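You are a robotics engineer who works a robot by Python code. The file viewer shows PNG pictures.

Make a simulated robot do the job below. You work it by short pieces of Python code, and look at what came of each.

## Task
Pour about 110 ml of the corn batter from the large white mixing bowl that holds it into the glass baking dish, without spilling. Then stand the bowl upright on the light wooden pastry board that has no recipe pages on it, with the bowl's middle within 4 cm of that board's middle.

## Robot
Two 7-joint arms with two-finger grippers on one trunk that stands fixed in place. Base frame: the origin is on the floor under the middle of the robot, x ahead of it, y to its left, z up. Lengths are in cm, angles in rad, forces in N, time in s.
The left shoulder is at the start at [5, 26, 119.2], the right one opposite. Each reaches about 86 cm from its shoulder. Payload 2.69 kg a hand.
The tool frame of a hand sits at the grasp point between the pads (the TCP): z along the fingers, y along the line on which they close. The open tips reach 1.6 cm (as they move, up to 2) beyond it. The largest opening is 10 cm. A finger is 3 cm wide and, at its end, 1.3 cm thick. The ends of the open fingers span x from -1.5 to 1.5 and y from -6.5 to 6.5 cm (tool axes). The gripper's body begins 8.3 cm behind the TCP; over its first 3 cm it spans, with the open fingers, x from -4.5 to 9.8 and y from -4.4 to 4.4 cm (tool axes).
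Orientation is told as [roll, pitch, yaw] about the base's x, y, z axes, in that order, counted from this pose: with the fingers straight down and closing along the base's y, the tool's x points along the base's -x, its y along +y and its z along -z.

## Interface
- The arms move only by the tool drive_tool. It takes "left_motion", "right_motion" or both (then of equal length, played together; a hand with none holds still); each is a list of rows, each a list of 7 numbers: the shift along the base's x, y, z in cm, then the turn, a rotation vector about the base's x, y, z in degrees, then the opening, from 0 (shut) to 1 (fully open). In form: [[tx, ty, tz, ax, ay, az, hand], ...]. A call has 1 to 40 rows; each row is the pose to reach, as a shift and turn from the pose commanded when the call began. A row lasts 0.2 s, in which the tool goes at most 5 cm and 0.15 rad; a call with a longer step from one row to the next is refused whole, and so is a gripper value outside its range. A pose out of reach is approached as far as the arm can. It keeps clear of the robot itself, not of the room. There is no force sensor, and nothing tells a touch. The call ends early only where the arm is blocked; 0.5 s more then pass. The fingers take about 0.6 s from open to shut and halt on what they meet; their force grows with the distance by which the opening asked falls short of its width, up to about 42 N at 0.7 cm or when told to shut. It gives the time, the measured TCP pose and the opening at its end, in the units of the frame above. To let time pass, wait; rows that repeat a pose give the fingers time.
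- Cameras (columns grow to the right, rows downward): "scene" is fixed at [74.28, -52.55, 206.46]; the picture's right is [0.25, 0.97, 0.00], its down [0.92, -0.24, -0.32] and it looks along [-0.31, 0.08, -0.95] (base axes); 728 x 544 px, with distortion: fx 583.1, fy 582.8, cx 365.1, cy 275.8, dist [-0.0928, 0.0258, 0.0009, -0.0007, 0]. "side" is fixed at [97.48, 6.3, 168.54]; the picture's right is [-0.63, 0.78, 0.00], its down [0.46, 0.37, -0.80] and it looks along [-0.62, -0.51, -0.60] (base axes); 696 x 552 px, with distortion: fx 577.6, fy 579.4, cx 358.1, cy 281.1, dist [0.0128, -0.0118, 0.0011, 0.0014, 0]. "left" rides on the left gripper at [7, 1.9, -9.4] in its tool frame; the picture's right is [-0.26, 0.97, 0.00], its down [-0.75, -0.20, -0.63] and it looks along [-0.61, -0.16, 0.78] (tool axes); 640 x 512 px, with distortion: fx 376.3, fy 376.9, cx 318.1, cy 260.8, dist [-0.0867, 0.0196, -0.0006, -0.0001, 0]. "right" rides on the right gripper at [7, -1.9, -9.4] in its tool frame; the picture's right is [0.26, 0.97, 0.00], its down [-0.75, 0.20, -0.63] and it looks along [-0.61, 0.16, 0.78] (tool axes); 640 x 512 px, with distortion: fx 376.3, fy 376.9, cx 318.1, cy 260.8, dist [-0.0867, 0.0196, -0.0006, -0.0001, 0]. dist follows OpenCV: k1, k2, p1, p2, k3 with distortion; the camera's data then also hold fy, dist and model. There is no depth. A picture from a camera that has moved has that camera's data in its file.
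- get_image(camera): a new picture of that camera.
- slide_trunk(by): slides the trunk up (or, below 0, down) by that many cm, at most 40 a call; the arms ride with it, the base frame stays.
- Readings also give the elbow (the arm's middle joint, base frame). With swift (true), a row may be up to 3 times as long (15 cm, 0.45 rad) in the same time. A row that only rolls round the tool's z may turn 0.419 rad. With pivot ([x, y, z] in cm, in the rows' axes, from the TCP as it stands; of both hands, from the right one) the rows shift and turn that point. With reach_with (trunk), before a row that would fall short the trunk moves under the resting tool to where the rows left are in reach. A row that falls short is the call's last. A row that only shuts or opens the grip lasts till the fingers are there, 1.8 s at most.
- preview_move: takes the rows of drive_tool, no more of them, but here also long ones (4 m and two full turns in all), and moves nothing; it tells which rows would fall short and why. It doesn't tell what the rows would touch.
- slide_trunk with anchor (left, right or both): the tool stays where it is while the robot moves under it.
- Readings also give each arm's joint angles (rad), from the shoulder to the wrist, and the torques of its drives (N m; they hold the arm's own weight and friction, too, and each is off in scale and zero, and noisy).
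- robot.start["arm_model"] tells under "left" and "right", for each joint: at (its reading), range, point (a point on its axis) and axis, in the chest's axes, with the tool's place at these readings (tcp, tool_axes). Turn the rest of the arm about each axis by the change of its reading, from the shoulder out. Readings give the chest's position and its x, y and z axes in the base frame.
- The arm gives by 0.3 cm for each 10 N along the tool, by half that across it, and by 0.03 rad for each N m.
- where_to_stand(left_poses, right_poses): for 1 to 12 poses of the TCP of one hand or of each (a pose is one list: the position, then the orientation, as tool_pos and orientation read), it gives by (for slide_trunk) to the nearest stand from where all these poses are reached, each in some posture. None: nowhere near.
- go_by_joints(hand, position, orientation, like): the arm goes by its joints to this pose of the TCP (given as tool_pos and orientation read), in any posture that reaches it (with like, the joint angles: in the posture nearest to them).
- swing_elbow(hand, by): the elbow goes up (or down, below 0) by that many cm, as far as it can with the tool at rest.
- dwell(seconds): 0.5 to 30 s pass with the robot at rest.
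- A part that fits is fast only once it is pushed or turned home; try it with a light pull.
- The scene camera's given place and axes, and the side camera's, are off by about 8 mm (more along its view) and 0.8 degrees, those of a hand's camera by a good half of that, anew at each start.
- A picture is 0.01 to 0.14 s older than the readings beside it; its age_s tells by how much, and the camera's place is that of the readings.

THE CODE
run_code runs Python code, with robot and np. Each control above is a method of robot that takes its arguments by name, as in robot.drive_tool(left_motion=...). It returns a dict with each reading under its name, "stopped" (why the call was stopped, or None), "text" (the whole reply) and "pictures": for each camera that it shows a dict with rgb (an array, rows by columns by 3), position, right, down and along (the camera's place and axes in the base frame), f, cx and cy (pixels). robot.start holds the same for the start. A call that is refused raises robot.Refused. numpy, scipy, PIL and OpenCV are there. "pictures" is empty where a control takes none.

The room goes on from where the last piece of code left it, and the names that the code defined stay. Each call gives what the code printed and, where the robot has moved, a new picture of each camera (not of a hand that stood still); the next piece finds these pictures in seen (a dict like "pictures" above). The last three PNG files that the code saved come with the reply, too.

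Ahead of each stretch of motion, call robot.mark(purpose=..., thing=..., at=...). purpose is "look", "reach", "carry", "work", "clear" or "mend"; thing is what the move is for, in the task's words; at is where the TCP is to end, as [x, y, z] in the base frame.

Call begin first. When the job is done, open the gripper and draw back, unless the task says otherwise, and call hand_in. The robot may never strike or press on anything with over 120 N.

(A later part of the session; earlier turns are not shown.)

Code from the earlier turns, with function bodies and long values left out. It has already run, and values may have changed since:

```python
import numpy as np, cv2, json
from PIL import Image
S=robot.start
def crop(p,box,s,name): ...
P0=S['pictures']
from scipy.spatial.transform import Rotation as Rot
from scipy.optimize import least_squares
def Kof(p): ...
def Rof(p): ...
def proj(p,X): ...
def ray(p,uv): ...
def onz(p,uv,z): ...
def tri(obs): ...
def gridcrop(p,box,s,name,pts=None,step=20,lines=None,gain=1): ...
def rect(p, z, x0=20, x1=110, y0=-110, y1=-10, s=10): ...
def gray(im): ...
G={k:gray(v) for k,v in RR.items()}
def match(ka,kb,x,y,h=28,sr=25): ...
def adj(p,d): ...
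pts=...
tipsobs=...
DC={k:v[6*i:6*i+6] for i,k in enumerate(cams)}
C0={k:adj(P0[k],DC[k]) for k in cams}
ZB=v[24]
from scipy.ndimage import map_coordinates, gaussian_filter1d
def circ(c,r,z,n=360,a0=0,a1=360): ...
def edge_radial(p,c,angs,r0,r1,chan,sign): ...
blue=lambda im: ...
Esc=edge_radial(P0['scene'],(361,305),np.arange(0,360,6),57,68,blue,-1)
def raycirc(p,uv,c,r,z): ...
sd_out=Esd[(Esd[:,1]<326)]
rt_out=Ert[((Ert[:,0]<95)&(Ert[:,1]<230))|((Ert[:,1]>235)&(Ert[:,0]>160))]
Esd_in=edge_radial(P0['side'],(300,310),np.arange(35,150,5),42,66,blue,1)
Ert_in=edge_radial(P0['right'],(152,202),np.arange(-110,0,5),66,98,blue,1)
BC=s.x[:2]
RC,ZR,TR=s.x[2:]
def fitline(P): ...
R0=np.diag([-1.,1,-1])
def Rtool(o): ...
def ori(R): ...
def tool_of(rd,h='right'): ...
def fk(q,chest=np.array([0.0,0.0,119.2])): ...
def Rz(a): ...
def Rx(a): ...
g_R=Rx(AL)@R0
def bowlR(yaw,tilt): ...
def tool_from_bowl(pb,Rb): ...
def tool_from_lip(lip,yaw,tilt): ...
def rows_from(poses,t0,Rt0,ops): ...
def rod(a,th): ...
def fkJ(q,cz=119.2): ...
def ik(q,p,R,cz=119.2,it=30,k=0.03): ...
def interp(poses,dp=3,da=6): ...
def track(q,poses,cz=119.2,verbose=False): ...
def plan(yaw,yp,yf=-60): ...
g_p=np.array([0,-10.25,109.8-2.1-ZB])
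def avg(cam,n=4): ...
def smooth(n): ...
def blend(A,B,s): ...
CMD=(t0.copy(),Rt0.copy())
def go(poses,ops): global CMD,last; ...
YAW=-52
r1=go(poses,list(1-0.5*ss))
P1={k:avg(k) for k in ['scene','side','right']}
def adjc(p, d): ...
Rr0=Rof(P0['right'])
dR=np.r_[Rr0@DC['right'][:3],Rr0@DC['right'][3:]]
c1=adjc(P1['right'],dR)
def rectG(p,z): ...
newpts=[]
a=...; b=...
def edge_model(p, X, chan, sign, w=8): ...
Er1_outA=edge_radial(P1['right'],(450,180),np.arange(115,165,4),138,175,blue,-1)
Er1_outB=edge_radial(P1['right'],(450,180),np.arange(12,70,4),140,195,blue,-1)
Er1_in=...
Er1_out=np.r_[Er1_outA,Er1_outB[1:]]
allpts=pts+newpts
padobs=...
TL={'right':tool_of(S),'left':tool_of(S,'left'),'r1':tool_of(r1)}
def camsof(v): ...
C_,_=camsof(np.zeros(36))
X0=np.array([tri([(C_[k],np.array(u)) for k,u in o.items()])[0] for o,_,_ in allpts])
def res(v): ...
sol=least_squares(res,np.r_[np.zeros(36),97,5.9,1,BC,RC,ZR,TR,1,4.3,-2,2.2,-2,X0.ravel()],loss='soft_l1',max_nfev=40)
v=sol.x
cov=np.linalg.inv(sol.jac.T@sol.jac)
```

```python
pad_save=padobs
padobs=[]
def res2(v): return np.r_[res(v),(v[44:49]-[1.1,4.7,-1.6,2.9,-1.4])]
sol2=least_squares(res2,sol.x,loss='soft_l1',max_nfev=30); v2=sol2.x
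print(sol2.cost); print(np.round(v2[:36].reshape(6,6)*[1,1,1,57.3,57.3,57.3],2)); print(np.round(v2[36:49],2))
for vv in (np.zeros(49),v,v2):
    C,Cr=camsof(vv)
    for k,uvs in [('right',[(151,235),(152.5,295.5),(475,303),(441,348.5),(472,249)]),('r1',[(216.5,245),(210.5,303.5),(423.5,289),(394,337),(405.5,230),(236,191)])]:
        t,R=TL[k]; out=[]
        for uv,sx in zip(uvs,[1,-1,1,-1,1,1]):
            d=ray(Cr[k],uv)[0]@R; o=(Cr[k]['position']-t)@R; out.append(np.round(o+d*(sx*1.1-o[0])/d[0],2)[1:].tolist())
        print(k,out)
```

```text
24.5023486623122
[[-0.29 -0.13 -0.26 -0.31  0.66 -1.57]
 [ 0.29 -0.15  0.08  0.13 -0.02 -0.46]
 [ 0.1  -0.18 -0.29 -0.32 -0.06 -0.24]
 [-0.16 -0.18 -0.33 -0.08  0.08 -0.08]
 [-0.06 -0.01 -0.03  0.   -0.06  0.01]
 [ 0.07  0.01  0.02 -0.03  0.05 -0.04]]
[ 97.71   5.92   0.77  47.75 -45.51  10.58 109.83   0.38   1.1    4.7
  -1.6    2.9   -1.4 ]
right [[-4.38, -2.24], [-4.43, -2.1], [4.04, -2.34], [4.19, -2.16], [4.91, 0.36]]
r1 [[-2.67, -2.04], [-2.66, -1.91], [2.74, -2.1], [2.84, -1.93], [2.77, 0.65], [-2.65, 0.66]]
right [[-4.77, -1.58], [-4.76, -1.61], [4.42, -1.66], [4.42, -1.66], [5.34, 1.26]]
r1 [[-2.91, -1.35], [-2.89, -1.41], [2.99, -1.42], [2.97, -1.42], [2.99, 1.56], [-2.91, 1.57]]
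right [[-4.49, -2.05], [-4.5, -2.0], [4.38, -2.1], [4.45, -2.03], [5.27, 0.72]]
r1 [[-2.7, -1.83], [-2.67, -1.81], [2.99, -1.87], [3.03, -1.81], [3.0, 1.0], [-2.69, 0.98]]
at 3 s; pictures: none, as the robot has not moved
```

```python
VC=v2.copy(); CC,_=camsof(VC); ZB=VC[36]; BC=VC[39:41].copy(); RC,ZR,TR=VC[41:44]
def cam(p,k): return adjc(p,VC[{'scene':slice(0,6),'side':slice(6,12),'right':slice(12,18)}[k]])
HR=ZR-ZB; print(HR)
cc=onz(CC['scene'],[(307,240),(481.5,342),(154,463)],ZB); MID=(cc[1]+cc[2])/2; print('board mid',MID)
dq=onz(CC['scene'],[(146,296),(251,206),(313,268),(206,368)],103); DISH=dq.mean(0); print(dq,DISH)
LIP=np.array([0,RC,HR+TR])
def setgrip(al):
    global g_p,g_R
    g_p=np.array([0,-10.3,HR+TR-3.0]); g_R=Rx(al)@R0
def plan2(al_pour,yp=-52):
    B=np.r_[BC,ZB]; u=Rz(yp)@[0,1,0]; D=np.r_[DISH[:2],0]; setgrip(27)
    P=[tool_from_bowl(B,bowlR(YAW,0)),tool_from_bowl(B+[0,0,8],bowlR(YAW,0)),tool_from_lip(D+10*u+[2,0,114],yp,25),tool_from_lip(D+[0,0,110],yp,50)]
    setgrip(al_pour); P+=[tool_from_lip(D+[0,0,107],yp,75)]; setgrip(27)
    P+=[tool_from_lip(D+[0,0,110],yp,50),tool_from_lip([48,-55,114],-54,20),tool_from_bowl(MID+[0,0,6],bowlR(-56,0)),tool_from_bowl(MID,bowlR(-56,0))]
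    return P
for al in (30,15,-5):
    for yp in (-52,-40):
        print(al,yp,robot.preview_move(right_motion=rows_from(plan2(al,yp),*CMD,.5))['text'])
track(np.array(r1['right_joint angles']),[CMD]+plan2(-5),119.2,True)
```

```text
12.116362259707842
board mid [ 61.29593888 -55.65773512  97.71242271]
[[ 35.71517925 -83.63469649 103.        ]
 [ 21.94396917 -61.40168821 103.        ]
 [ 37.23379102 -52.13882954 103.        ]
 [ 51.52162347 -74.61014757 103.        ]] [ 36.60364073 -67.94634045 103.        ]
30 -52 every row is in reach
30 -40 right hand would fall short: row 3, 4, 5, 6 (row 3: joint 7 at its end (1 is at the shoulder); short by 0.8 cm and 0.017 rad; another posture of the arm reaches the last pose; with reach_with the robot looks for a place from which the rows are in reach)
15 -52 every row is in reach
15 -40 right hand would fall short: row 3, 4, 5, 6 (row 3: joint 7 at its end (1 is at the shoulder); short by 0.8 cm and 0.017 rad; another posture of the arm reaches the last pose; with reach_with the robot looks for a place from which the rows are in reach)
-5 -52 every row is in reach
-5 -40 right hand would fall short: row 3, 4, 5, 6 (row 3: joint 7 at its end (1 is at the shoulder); short by 0.8 cm and 0.017 rad; another posture of the arm reaches the last pose; with reach_with the robot looks for a place from which the rows are in reach)
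[ 40. -52. 107.] [ 0.78  1.87 -0.77  1.85 -1.08  1.15 -2.22] 0.0 elbow [  0. -58. 126.] wrist [ 32. -58. 125.]
[ 40. -52. 115.] [ 0.77  1.82 -0.5   1.78 -1.08  1.41 -2.14] 0.0 elbow [  1. -58. 126.] wrist [ 32. -58. 133.]
[ 31. -74. 120.] [ 0.13  2.02 -0.18  1.02 -1.13  1.76 -2.81] 0.0 elbow [  5. -56. 133.] wrist [ 30. -75. 141.]
[ 24. -78. 124.] [ 0.09  2.16 -0.29  1.05 -1.37  1.83 -2.91] 0.0 elbow [  5. -54. 137.] wrist [ 31. -73. 143.]
[ 30. -73. 126.] [-0.5   2.46 -0.27  1.27 -1.66  1.93 -2.64] 0.0 elbow [ 19. -47. 141.] wrist [ 46. -61. 130.]
[ 24. -78. 124.] [ 0.09  2.17 -0.3   1.05 -1.36  1.82 -2.91] 0.0 elbow [  5. -54. 137.] wrist [ 31. -73. 143.]
[ 31. -67. 118.] [ 0.42  2.07 -0.42  1.38 -1.03  1.63 -2.56] 0.0 elbow [  0. -55. 134.] wrist [ 29. -69. 139.]
[ 53. -61. 113.] [-0.61  2.01  0.45  1.04 -0.78  1.29 -2.51] 0.0 elbow [ 15. -55. 130.] wrist [ 45. -67. 131.]
[ 53. -61. 107.] [-0.68  1.96  0.43  1.11 -0.78  1.16 -2.54] 0.0 elbow [ 15. -56. 128.] wrist [ 45. -67. 125.]
at 3 s; pictures: scene, side
```

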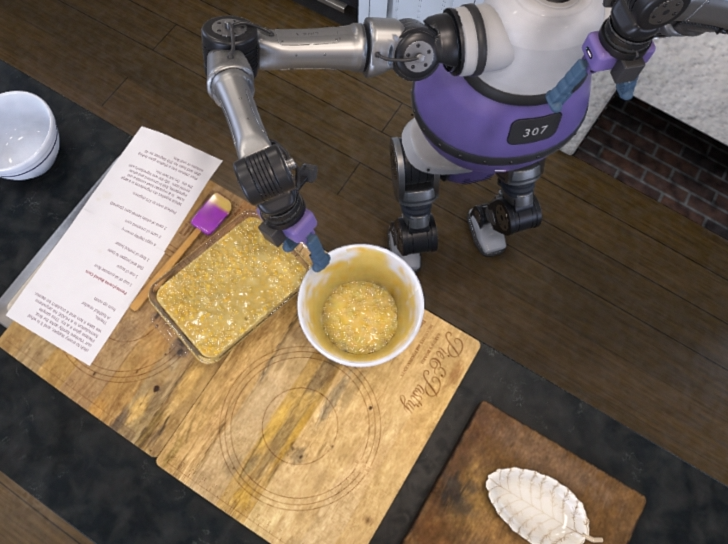

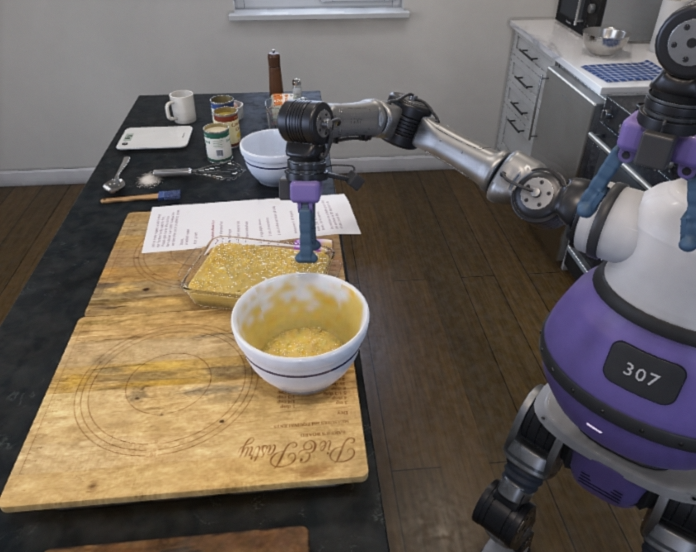

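```python
setgrip(27)
GP=tool_from_bowl(np.r_[BC,ZB],bowlR(YAW,0)); print(GP[0])
robot.mark(purpose='reach',thing='large white mixing bowl',at=[float(a) for a in GP[0]])
ss=smooth(7); poses=[blend(CMD,GP,s_) for s_ in ss]; ops=list(0.5-0.12*ss)
poses+=[GP]*4; ops+=[0.25,0.12,0,0]
r2=go(poses,ops)
P2={k:avg(k) for k in ['scene','side','right']}
c=cam(P2['right'],'right')
gridcrop(c,(0,0,640,512),2,'a.png',lines=[proj(c,circ(BC,RC-TR,ZR+.1,a0=-170,a1=100)),proj(c,circ(BC,RC+TR,ZR,a0=-170,a1=100))],step=0)
c=cam(P2['side'],'side')
gridcrop(c,(210,200,390,410),5,'b.png',lines=[proj(c,circ(BC,RC,ZR+.3))],step=0)
c=cam(P2['scene'],'scene')
gridcrop(c,(240,180,440,380),5,'c.png',lines=[proj(c,circ(BC,RC+TR,ZR))],step=0)
```

```text
[ 39.63040009 -51.85045268 107.21314443]
time: 6.3
left_tool_pos: [30.31, -5.57, 134.01]
left_orientation: [0.001, 0.002, -0.001]
left_finger_gap: 10.02
left_joint angles: [2.342, -0.002, -1.328, 1.316, -0.833, 1.918, -1.588]
left_joint torques: [11.98, 5.12, 4.44, -4.28, 0.09, 0.12, -0.07]
left_elbow: [28.42, 24.04, 142.45]
right_tool_pos: [39.84, -51.88, 107.09]
right_orientation: [0.465, 0.007, -0.922]
right_finger_gap: 0.63
right_joint angles: [0.745, 1.864, -0.74, 1.847, -1.079, 1.155, -2.21]
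right_joint torques: [3.33, 12.18, 11.52, -1.29, 0.09, 0.06, -0.52]
right_elbow: [0.69, -57.65, 126.51]
right joints allow a turn about the tool's z of: [6.109, -0.698]
trunk travel left (down, up): [-25.0, 7.3]
chest position: [0.07, 0.03, 119.04]
chest axes: [[1.0, 0.0, -0.0005], [0.0, 1.0, 0.0], [0.0005, 0.0, 1.0]]
err [ 0.21 -0.03 -0.12] [ 0.1   0.53 -0.83]
at 6 s; pictures: scene, right, side, a.png, b.png, c.png
```

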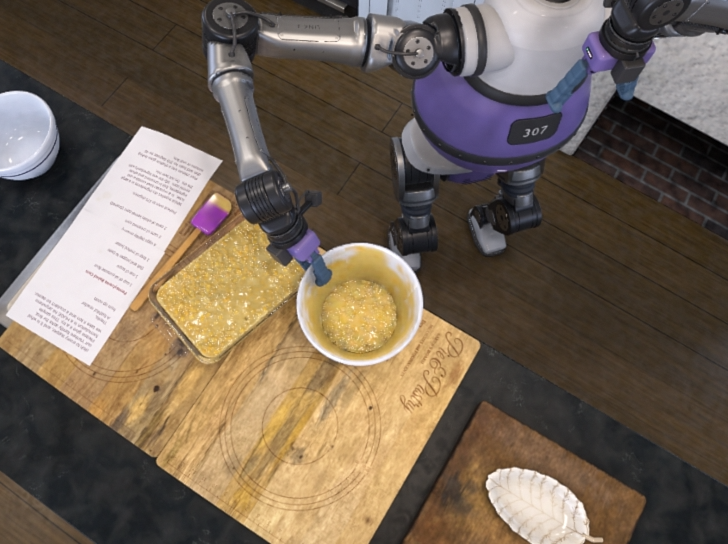

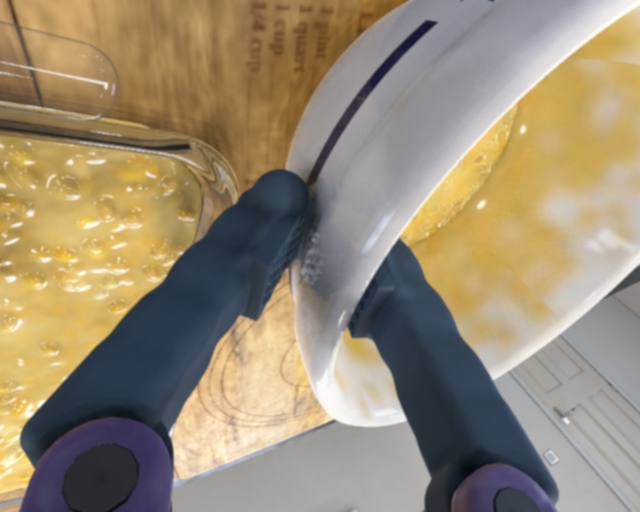

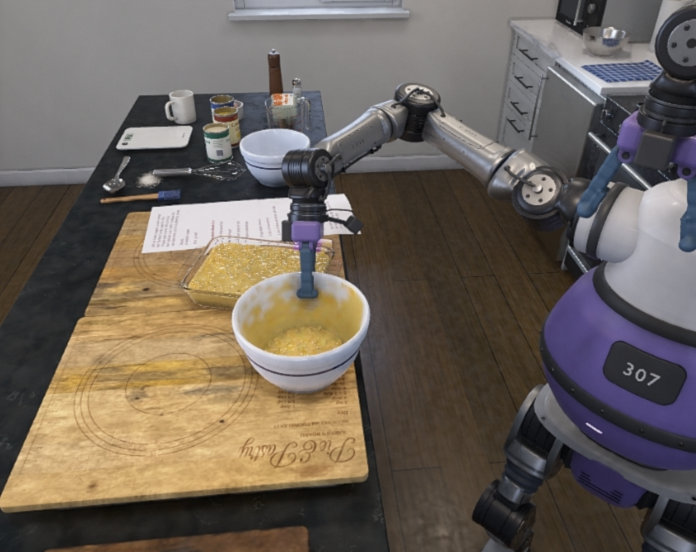

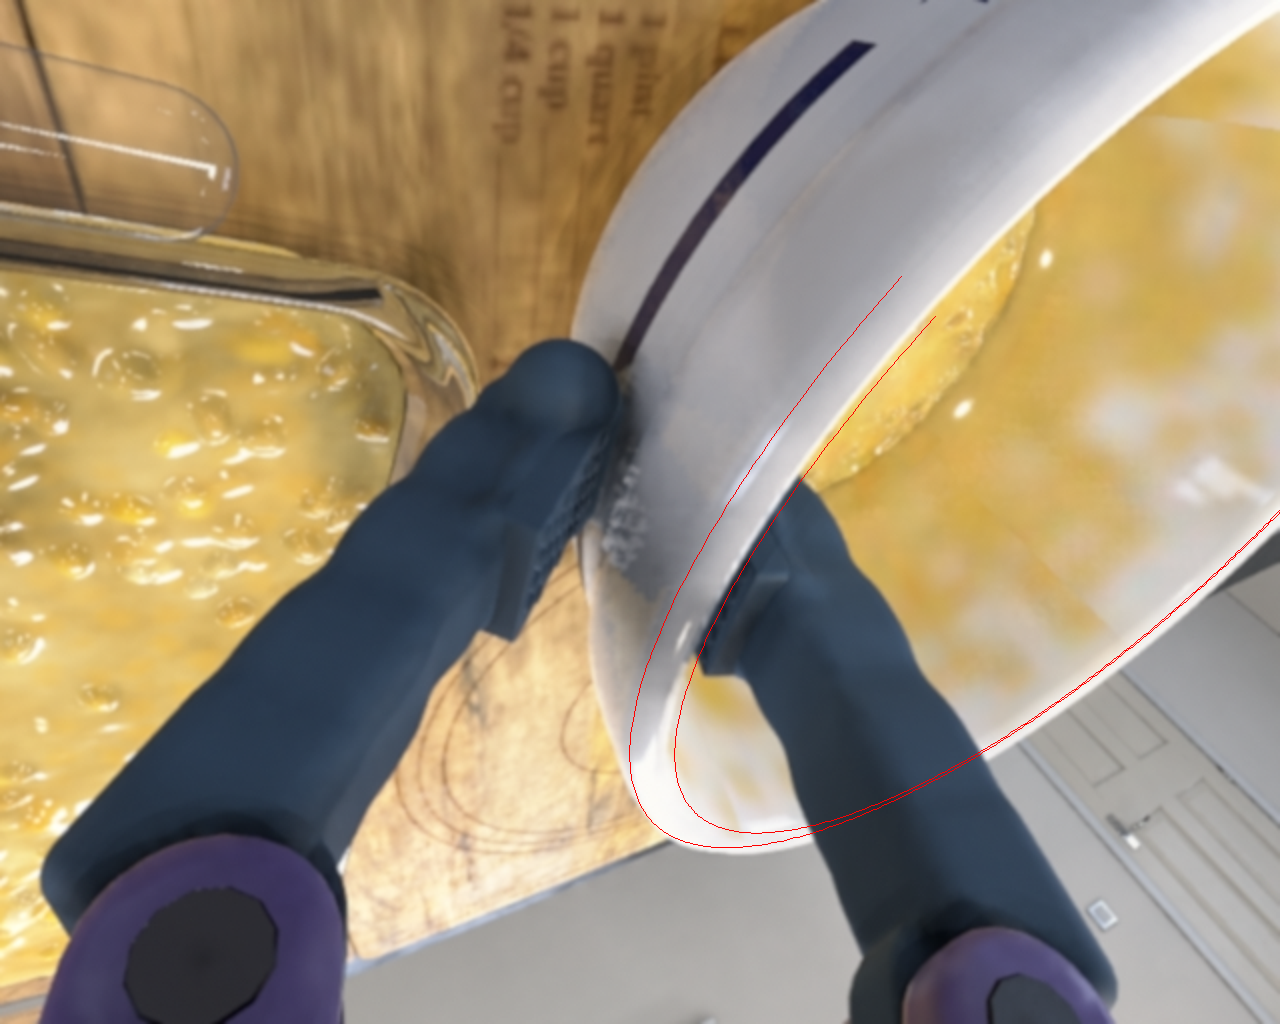

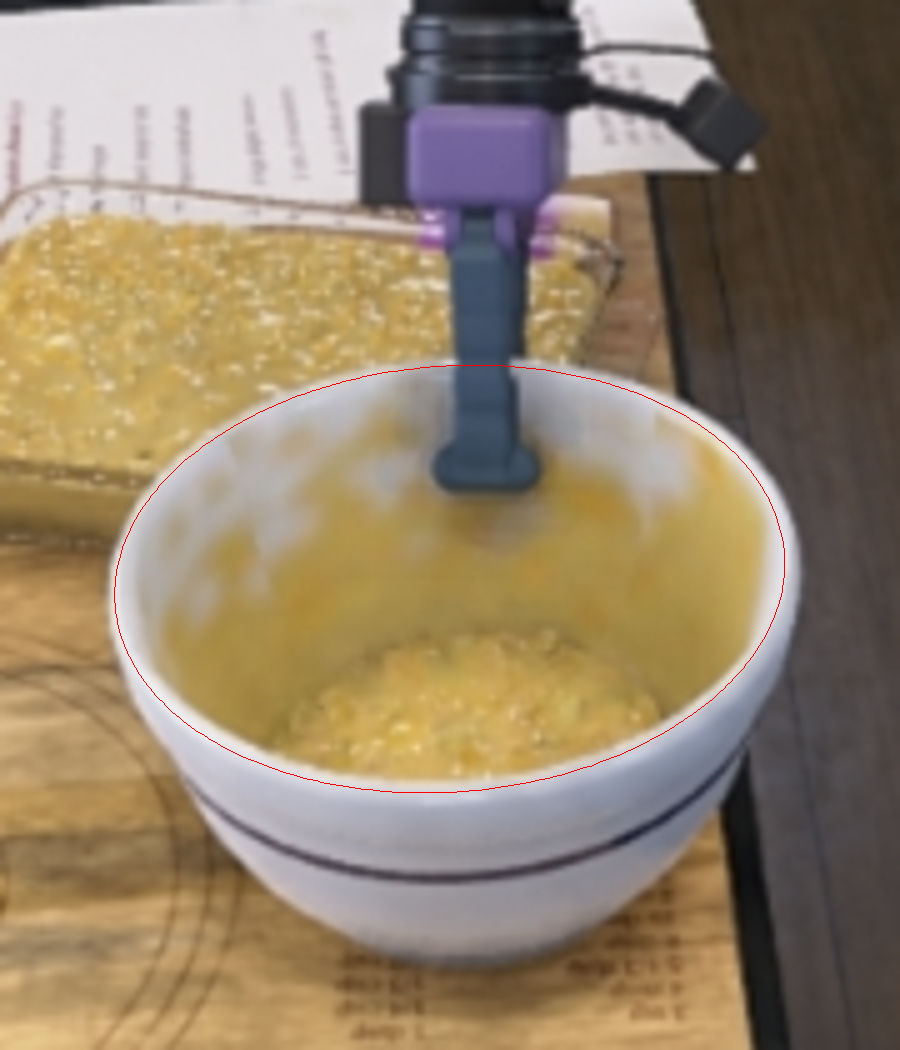

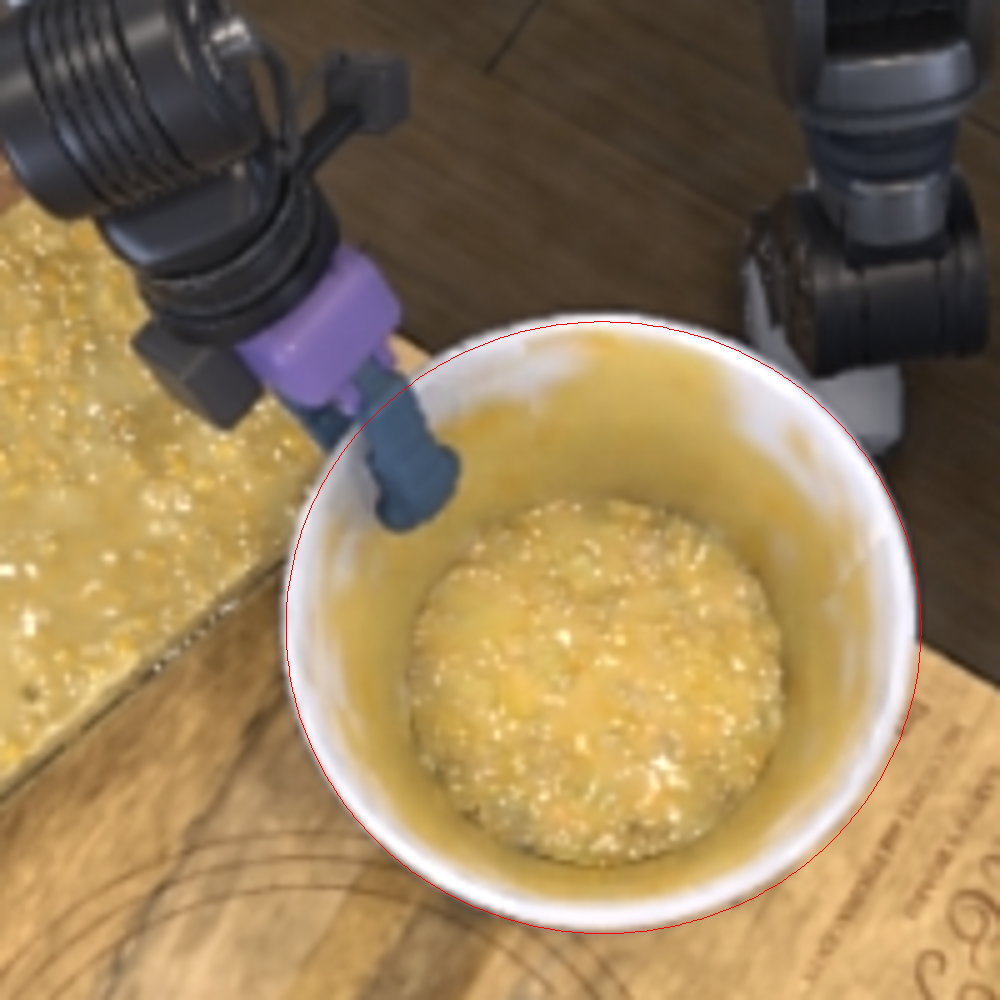

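```python
UP=(GP[0]+[0,0,9.0],GP[1])
robot.mark(purpose='carry',thing='large white mixing bowl',at=[float(a) for a in UP[0]])
ss=smooth(9); r3=go([blend(CMD,UP,s_) for s_ in ss],0)
P3={k:avg(k) for k in ['scene','side','right']}
c=cam(P3['side'],'side')
gridcrop(c,(210,160,390,410),4,'b.png',lines=[proj(c,circ(BC,RC,ZR+9.3))],step=0)
c=cam(P3['scene'],'scene')
gridcrop(c,(240,170,440,380),5,'c.png',lines=[proj(c,circ(BC,RC+TR,ZR+9))],step=0)
```

```text
time: 8.6
left_tool_pos: [30.43, -5.7, 133.97]
left_orientation: [0.001, 0.002, -0.001]
left_finger_gap: 10.02
left_joint angles: [2.342, -0.002, -1.328, 1.316, -0.833, 1.918, -1.588]
left_joint torques: [11.83, 5.69, 4.37, -4.27, 0.06, 0.1, -0.06]
left_elbow: [28.42, 24.04, 142.45]
right_tool_pos: [39.66, -52.02, 116.12]
right_orientation: [0.425, 0.003, -0.911]
right_finger_gap: 0.63
right_joint angles: [0.702, 1.791, -0.38, 1.756, -1.115, 1.497, -2.1]
right_joint torques: [8.32, 15.0, 19.75, -2.53, 1.98, -2.88, 0.02]
right_elbow: [2.45, -58.36, 125.07]
right joints allow a turn about the tool's z of: [5.76, -0.873]
trunk travel left (down, up): [-25.0, 7.3]
chest position: [0.14, -0.1, 119.07]
chest axes: [[1.0, 0.0, -0.0012], [0.0, 1.0, 0.0012], [0.0012, -0.0012, 1.0]]
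err [ 0.03 -0.17 -0.09] [-1.49  2.2  -0.19]
at 9 s; pictures: scene, right, side, b.png, c.png
```

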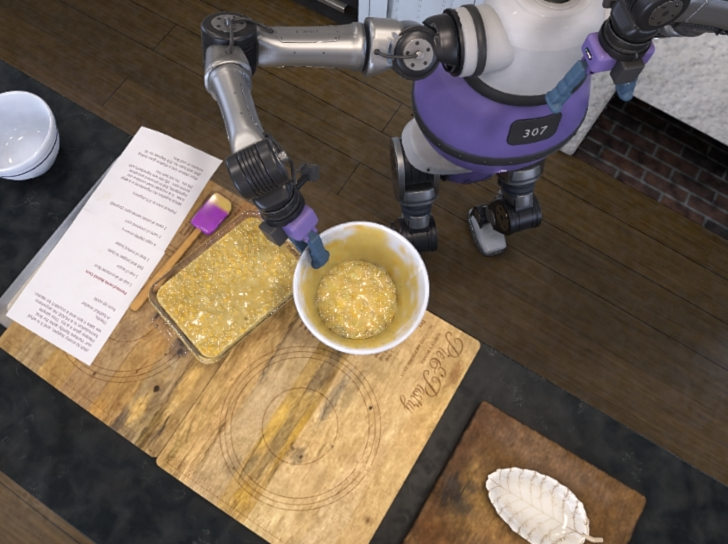

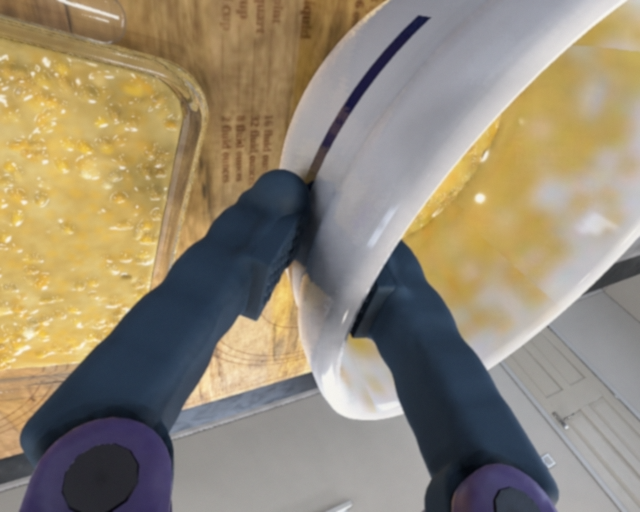

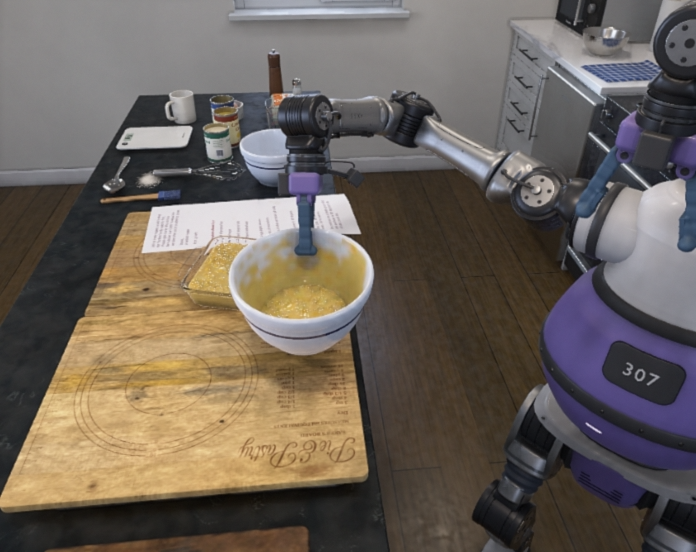

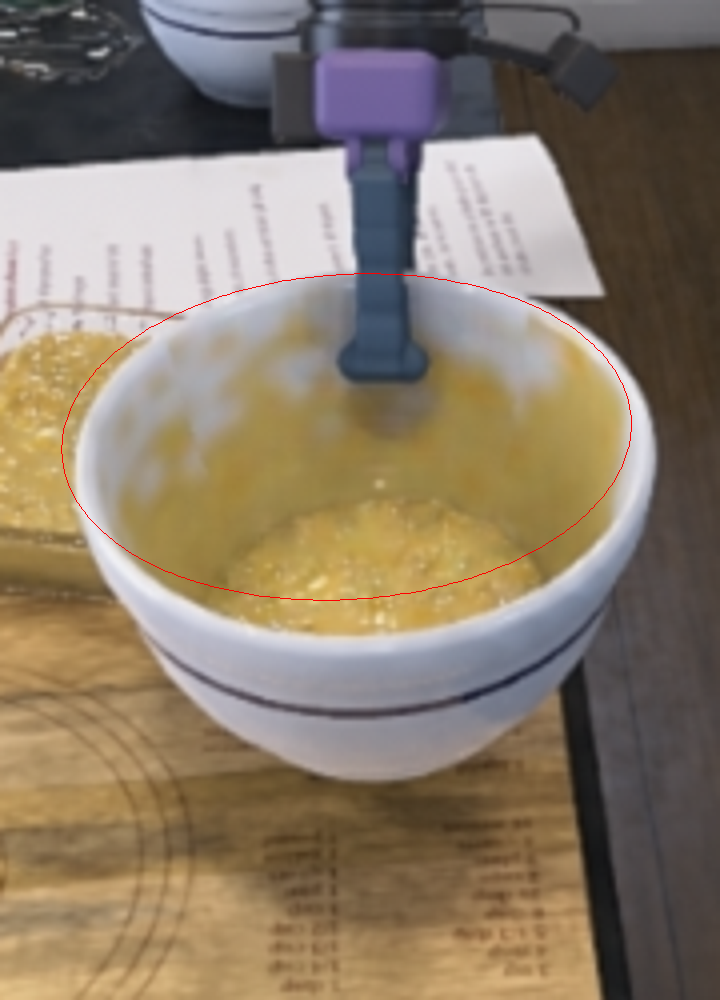

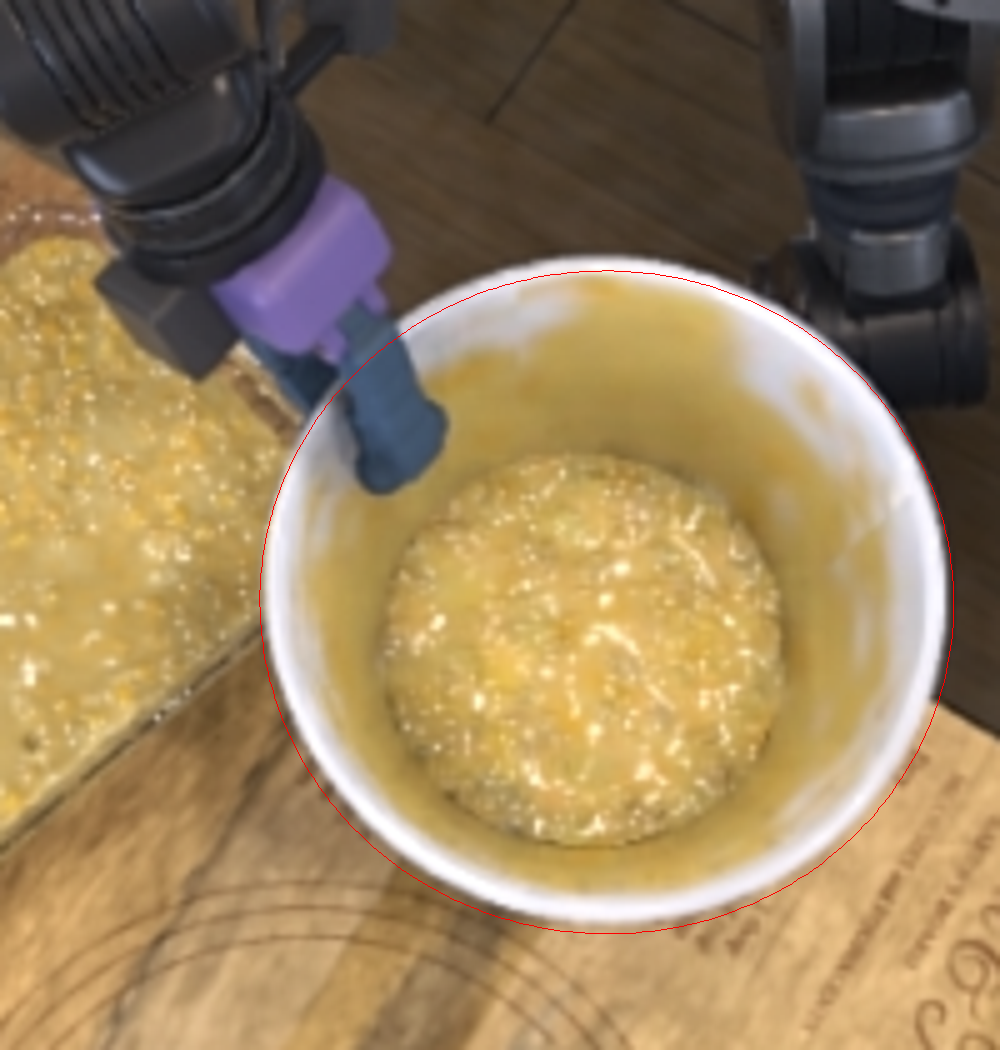

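```python
def to_bowl(c,pose):
    pb,Rb=pose; q=dict(c); q['position']=(np.array(c['position'])-pb)@Rb; q['right'],q['down'],q['along']=Rof(c)@Rb; return q
def rim_sil(cb,angs,side):
    # silhouette points of the rim torus in bowl frame; side +1 outer, -1 inner
    a=np.radians(angs); rad=np.c_[np.cos(a),np.sin(a),0*a]; X=rad*RC+[0,0,HR]; T=np.c_[-np.sin(a),np.cos(a),0*a]
    d=X-cb['position']; d/=np.linalg.norm(d,axis=1,keepdims=True); n=np.cross(T,d); n/=np.linalg.norm(n,axis=1,keepdims=True)
    n*=np.sign((n*rad).sum(1))[:,None]*side
    return X+TR*n,n
def rim_edges(c,pose,angs,side,w):
    cb=to_bowl(c,pose); X,n=rim_sil(cb,angs,side); u=proj(cb,X); N=proj(cb,X+0.05*n)-u; N/=np.linalg.norm(N,axis=1,keepdims=True)
    im=c['rgb'][...,2].astype(float); out=[]
    ok=n[:,2]*1+((n[:,:2]*X[:,:2]).sum(1)/RC)*0.0>-0.12
    H,W=im.shape
    for uu,nn,o in zip(u,N,ok):
        if not o or not(w<uu[0]<W-w and w<uu[1]<H-w): continue
        r=np.arange(-w,w,0.1); g=-gaussian_filter1d(map_coordinates(im,[uu[1]+r*nn[1],uu[0]+r*nn[0]],order=1,mode='nearest'),6,order=1)*10
        i=np.argmax(g)
        if g[i]>18 and 3<i<len(r)-4: out.append(uu+r[i]*nn)
    return np.array(out).reshape(-1,2)
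def dpose(pose,v):
    pb,Rb=pose; R=Rb@Rot.from_rotvec([v[3],v[4],0]).as_matrix(); cen=pb+Rb@[0,0,HR]+v[:3]; return cen-R@[0,0,HR],R
def fit_bowl(P,pose,keys=('scene','side'),ws=(8,4,2.5,2),inner=True):
    A=np.arange(0,360,3.); A=A[np.abs(A-270)>13]
    for w in ws:
        E=[]
        for k in keys:
            c=cam(P[k],k); ww=w*(3 if k=='right' else 1)
            E.append((k,c,rim_edges(c,pose,A,1,ww),1))
            if inner:
                cb=to_bowl(c,pose); a=np.radians(A); 
                near=(np.c_[np.cos(a),np.sin(a)]*(cb['position'][:2]-RC*np.c_[np.cos(a),np.sin(a)])).sum(1)/(cb['position'][2]-HR)>0.15
                if near.any(): E.append((k,c,rim_edges(c,pose,A[near],-1,ww),-1))
        E=[e for e in E if len(e[2])]
        f=lambda v:np.concatenate([raycirc(to_bowl(c,dpose(pose,v)),e,(0,0),RC,HR)-s*TR for k,c,e,s in E])
        s=least_squares(f,np.zeros(5),loss='cauchy',f_scale=0.06,x_scale=[1,1,1,.1,.1]); pose=dpose(pose,s.x)
    n=pose[1][:,2]; print('bowl: base',pose[0].round(2),'tilt',np.degrees(np.arccos(n[2])).round(2),'azim',np.degrees(np.arctan2(n[1],n[0])).round(1),'mad',np.median(np.abs(s.fun)).round(3),len(s.fun))
    return pose,E
def rel(pose,rd):
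    t,R=tool_of(rd); return (t-pose[0])@pose[1],pose[1].T@R
def bowl_from_tool(T,gp,gR):
    Rb=T[1]@gR.T; return T[0]-Rb@gp,Rb
def showrel(pose,rd):
    p,R=rel(pose,rd); print('grip',p.round(2),np.degrees(Rot.from_matrix(R@R0).as_euler('xyz')).round(2)); return p,R
B0,_=fit_bowl(P1,(np.r_[BC,ZB],bowlR(YAW,0)))
B2,_=fit_bowl(P2,B0); showrel(B2,r2)
setgrip(30); B3,E=fit_bowl(P3,bowl_from_tool(tool_of(r3),g_p,g_R)); gp3,gR3=showrel(B3,r3)
B3r,E=fit_bowl(P3,B3,keys=('scene','side','right'),ws=(3,2)); showrel(B3r,r3)
for nm,k,box,sc in [('a.png','side',(210,200,390,370),5),('b.png','scene',(280,210,440,370),5),('c.png','right',(260,0,640,440),2)]:
    gridcrop(P3[k],box,sc,nm,pts=np.concatenate([e for kk,c,e,s in E if kk==k]),step=0)
def loadfit(rd,com):
    q=np.array(rd['right_joint angles']); p,R,J,Pj=fkJ(q); Aj=J[3:].T/30
    return np.array([Aj[i]@np.cross((com-Pj[i])/100,[0,0,9.81]) for i in range(7)])
print(loadfit(r3,B3[0]+B3[1]@[0,0,4.7]).round(2),np.array(r3['right_joint torques'])-r1['right_joint torques'])
```

```text
bowl: base [ 47.72 -45.52  97.69] tilt 0.05 azim 48.0 mad 0.017 210
bowl: base [ 47.46 -45.63  97.68] tilt 0.07 azim 68.8 mad 0.017 213
grip [ 0.24 -9.86  9.4 ] [26.7   0.44 -0.83]
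bowl: base [ 46.25 -46.11 105.67] tilt 5.56 azim 43.6 mad 0.017 187
grip [ 0.72 -9.8   9.54] [29.88  0.73 -0.  ]
bowl: base [ 46.3  -46.08 105.7 ] tilt 5.4 azim 44.1 mad 0.03 237
grip [ 0.72 -9.83  9.54] [29.72  0.76 -0.  ]
[ 4.08  1.48  4.25 -1.25  0.92 -1.49  0.02] [ 4.63  2.05  8.93 -1.25  1.86 -2.68  0.03]
at 9 s; pictures: a.png, b.png, c.png
```

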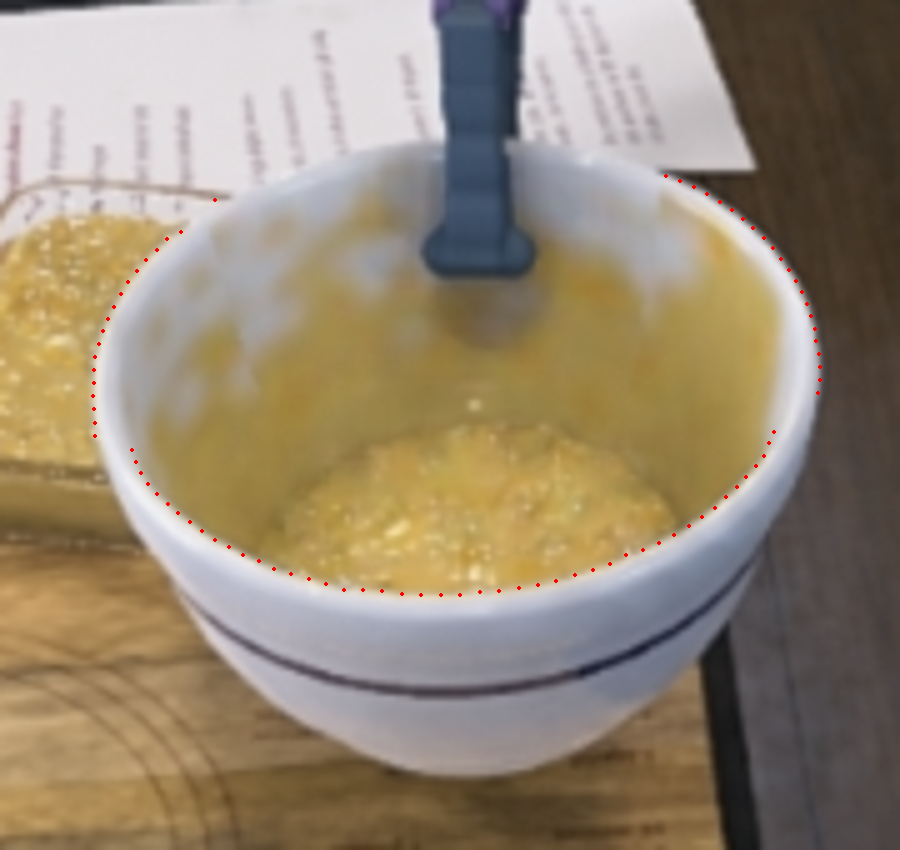

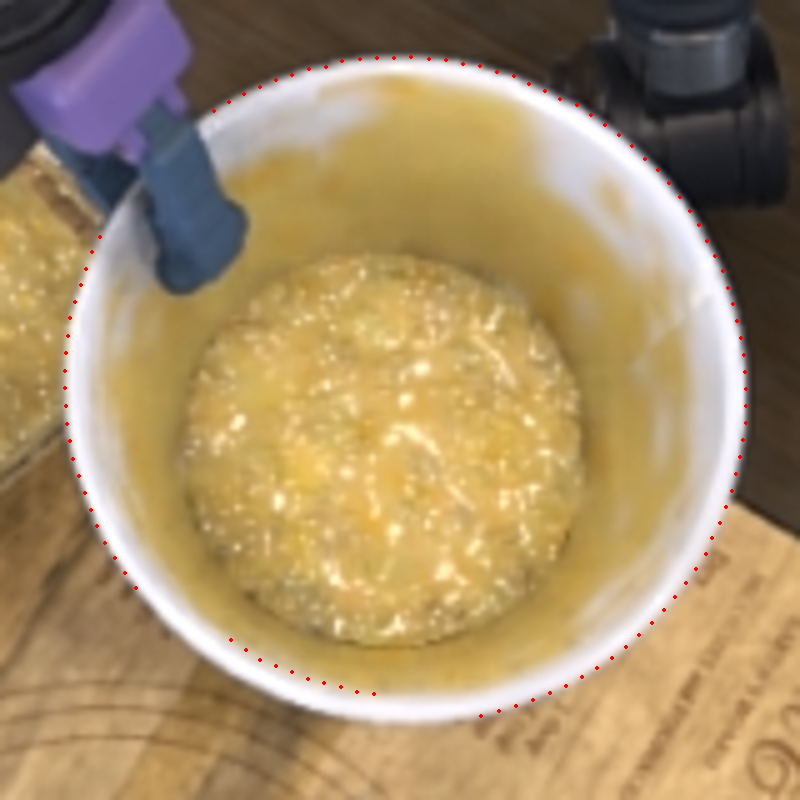

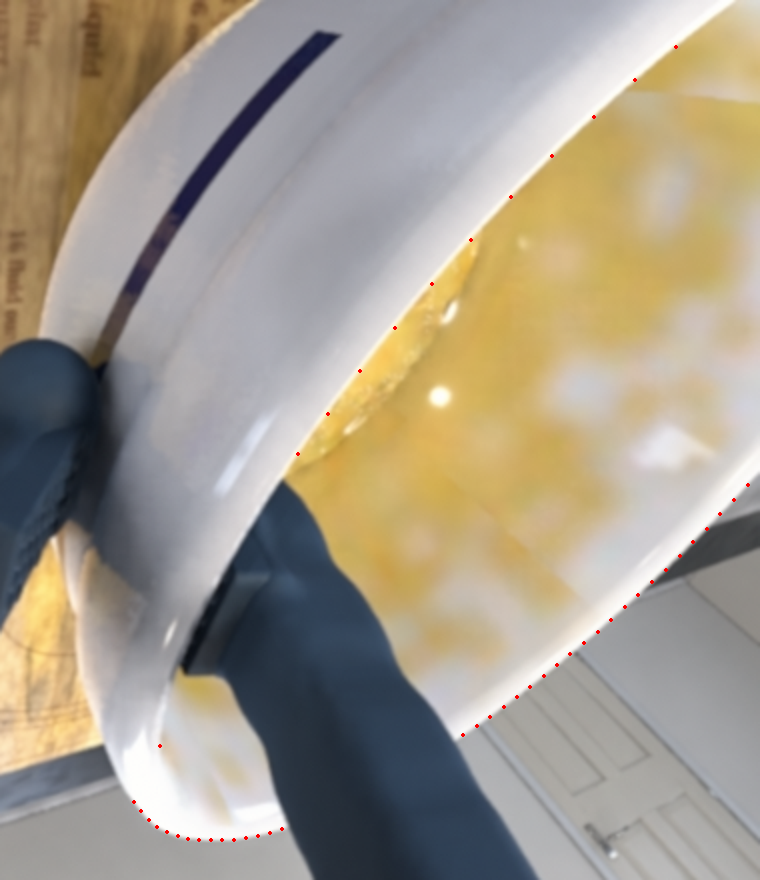

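```python
PROF=np.array([(0,5.5),(0.5,6.2),(1,6.7),(2,7.45),(3,8.1),(4,8.7),(5,9.2),(6,9.45),(7,9.7),(8,9.95),(9,10.3),(10,10.65),(11,10.9),(12.1,11),(12.5,10.6)])
def lowest(pose):
    n=pose[1][:,2]; return pose[0][2]+(PROF[:,0]*n[2]-PROF[:,1]*np.hypot(n[0],n[1])).min()
def lip_of(pose):
    n=pose[1][:,2]; d=np.array([0,0,-1.])+n*n[2]; d/=np.linalg.norm(d); return pose[0]+n*(HR+TR)+d*RC
def bowl_at(lipxy,yaw,tilt,zlow):
    Rb=bowlR(yaw,tilt); pb=np.r_[lipxy,0]-Rb@LIP; pb[2]+=zlow-lowest((pb,Rb)); return pb,Rb
g_p,g_R=gp3.copy(),gR3.copy()
Bc=bowl_from_tool(CMD,g_p,g_R); print(Bc[0],lowest(Bc),lowest(B3))
YP=-54; U=Rz(YP)@[0,1,0]; LIPXY=DISH[:2]+0.5*U[:2]
Bt=bowl_at(LIPXY,YP,45,106.0)
ss=smooth(22); poses=[]
for s_ in ss:
    pb,Rb=blend(Bc,Bt,s_); zl=lowest(Bc)+(106.0-lowest(Bc))*s_+0.8*np.sin(np.pi*s_); pb=pb+[0,0,zl-lowest((pb,Rb))]
    poses.append(tool_from_bowl(pb,Rb))
for i in (0,5,10,15,21):
    b=bowl_from_tool(poses[i],g_p,g_R); print(poses[i][0].round(1),lowest(b).round(1),lip_of(b).round(1))
pv=robot.preview_move(right_motion=rows_from(poses,*CMD,0))['text']; print(pv)
if 'every row is in reach' in pv:
    robot.mark(purpose='carry',thing='large white mixing bowl',at=[float(a) for a in poses[-1][0]])
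    r4=go(poses,0)
    P4={k:avg(k,3) for k in ['scene','side','right']}
    B4,E=fit_bowl(P4,bowl_from_tool(tool_of(r4),g_p,g_R)); showrel(B4,r4); print(lip_of(B4),lowest(B4))
    for nm,k,box,sc in [('a.png','side',(160,130,380,330),5),('b.png','scene',(110,150,350,380),4.5)]:
        gridcrop(P4[k],box,sc,nm,pts=np.concatenate([e for kk,c,e,s in E if kk==k]),step=0)
```

```text
[ 46.59462651 -45.64821874 106.17958428] 105.89425703893124 105.13600062710063
[ 39.5 -52.  116.3] 105.9 [ 53.5 -37.1 118.1]
[ 36.6 -56.7 118.5] 106.3 [ 52.1 -43.2 117.7]
[ 31.6 -65.1 121.7] 106.7 [ 46.9 -52.5 116.1]
[ 26.8 -73.2 123.3] 106.4 [ 40.8 -62.  113.3]
[ 24.1 -77.9 123.7] 106.0 [ 37.  -67.7 111.4]
every row is in reach
time: 13.5
left_tool_pos: [30.37, -5.84, 133.94]
left_orientation: [0.002, 0.002, -0.001]
left_finger_gap: 10.02
left_joint angles: [2.342, -0.002, -1.328, 1.318, -0.833, 1.918, -1.588]
left_joint torques: [11.73, 4.75, 4.59, -4.53, 0.08, 0.13, -0.06]
left_elbow: [28.42, 24.04, 142.45]
right_tool_pos: [24.23, -78.2, 123.5]
right_orientation: [-0.259, 0.014, -0.951]
right_finger_gap: 0.63
right_joint angles: [0.089, 2.135, -0.279, 0.942, -1.271, 1.84, -2.932]
right_joint torques: [6.02, 27.6, 11.32, -4.27, -0.6, 0.07, 0.03]
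right_elbow: [5.53, -54.06, 136.12]
right joints allow a turn about the tool's z of: [6.283, 0.0]
trunk travel left (down, up): [-25.0, 7.3]
chest position: [0.15, -0.21, 119.04]
chest axes: [[1.0, 0.0, -0.0008], [0.0, 1.0, 0.002], [0.0008, -0.002, 1.0]]
err [ 0.15 -0.26 -0.21] [ 0.39 -0.06  0.03]
bowl: base [ 24.34 -77.67 109.8 ] tilt 44.63 azim 37.1 mad 0.02 170
grip [ 0.46 -9.9   9.46] [29.8   1.69 -0.  ]
[ 37.34464443 -67.83094733 111.26700386] 105.80489524459784
at 15 s; pictures: scene, right, side, a.png, b.png
```

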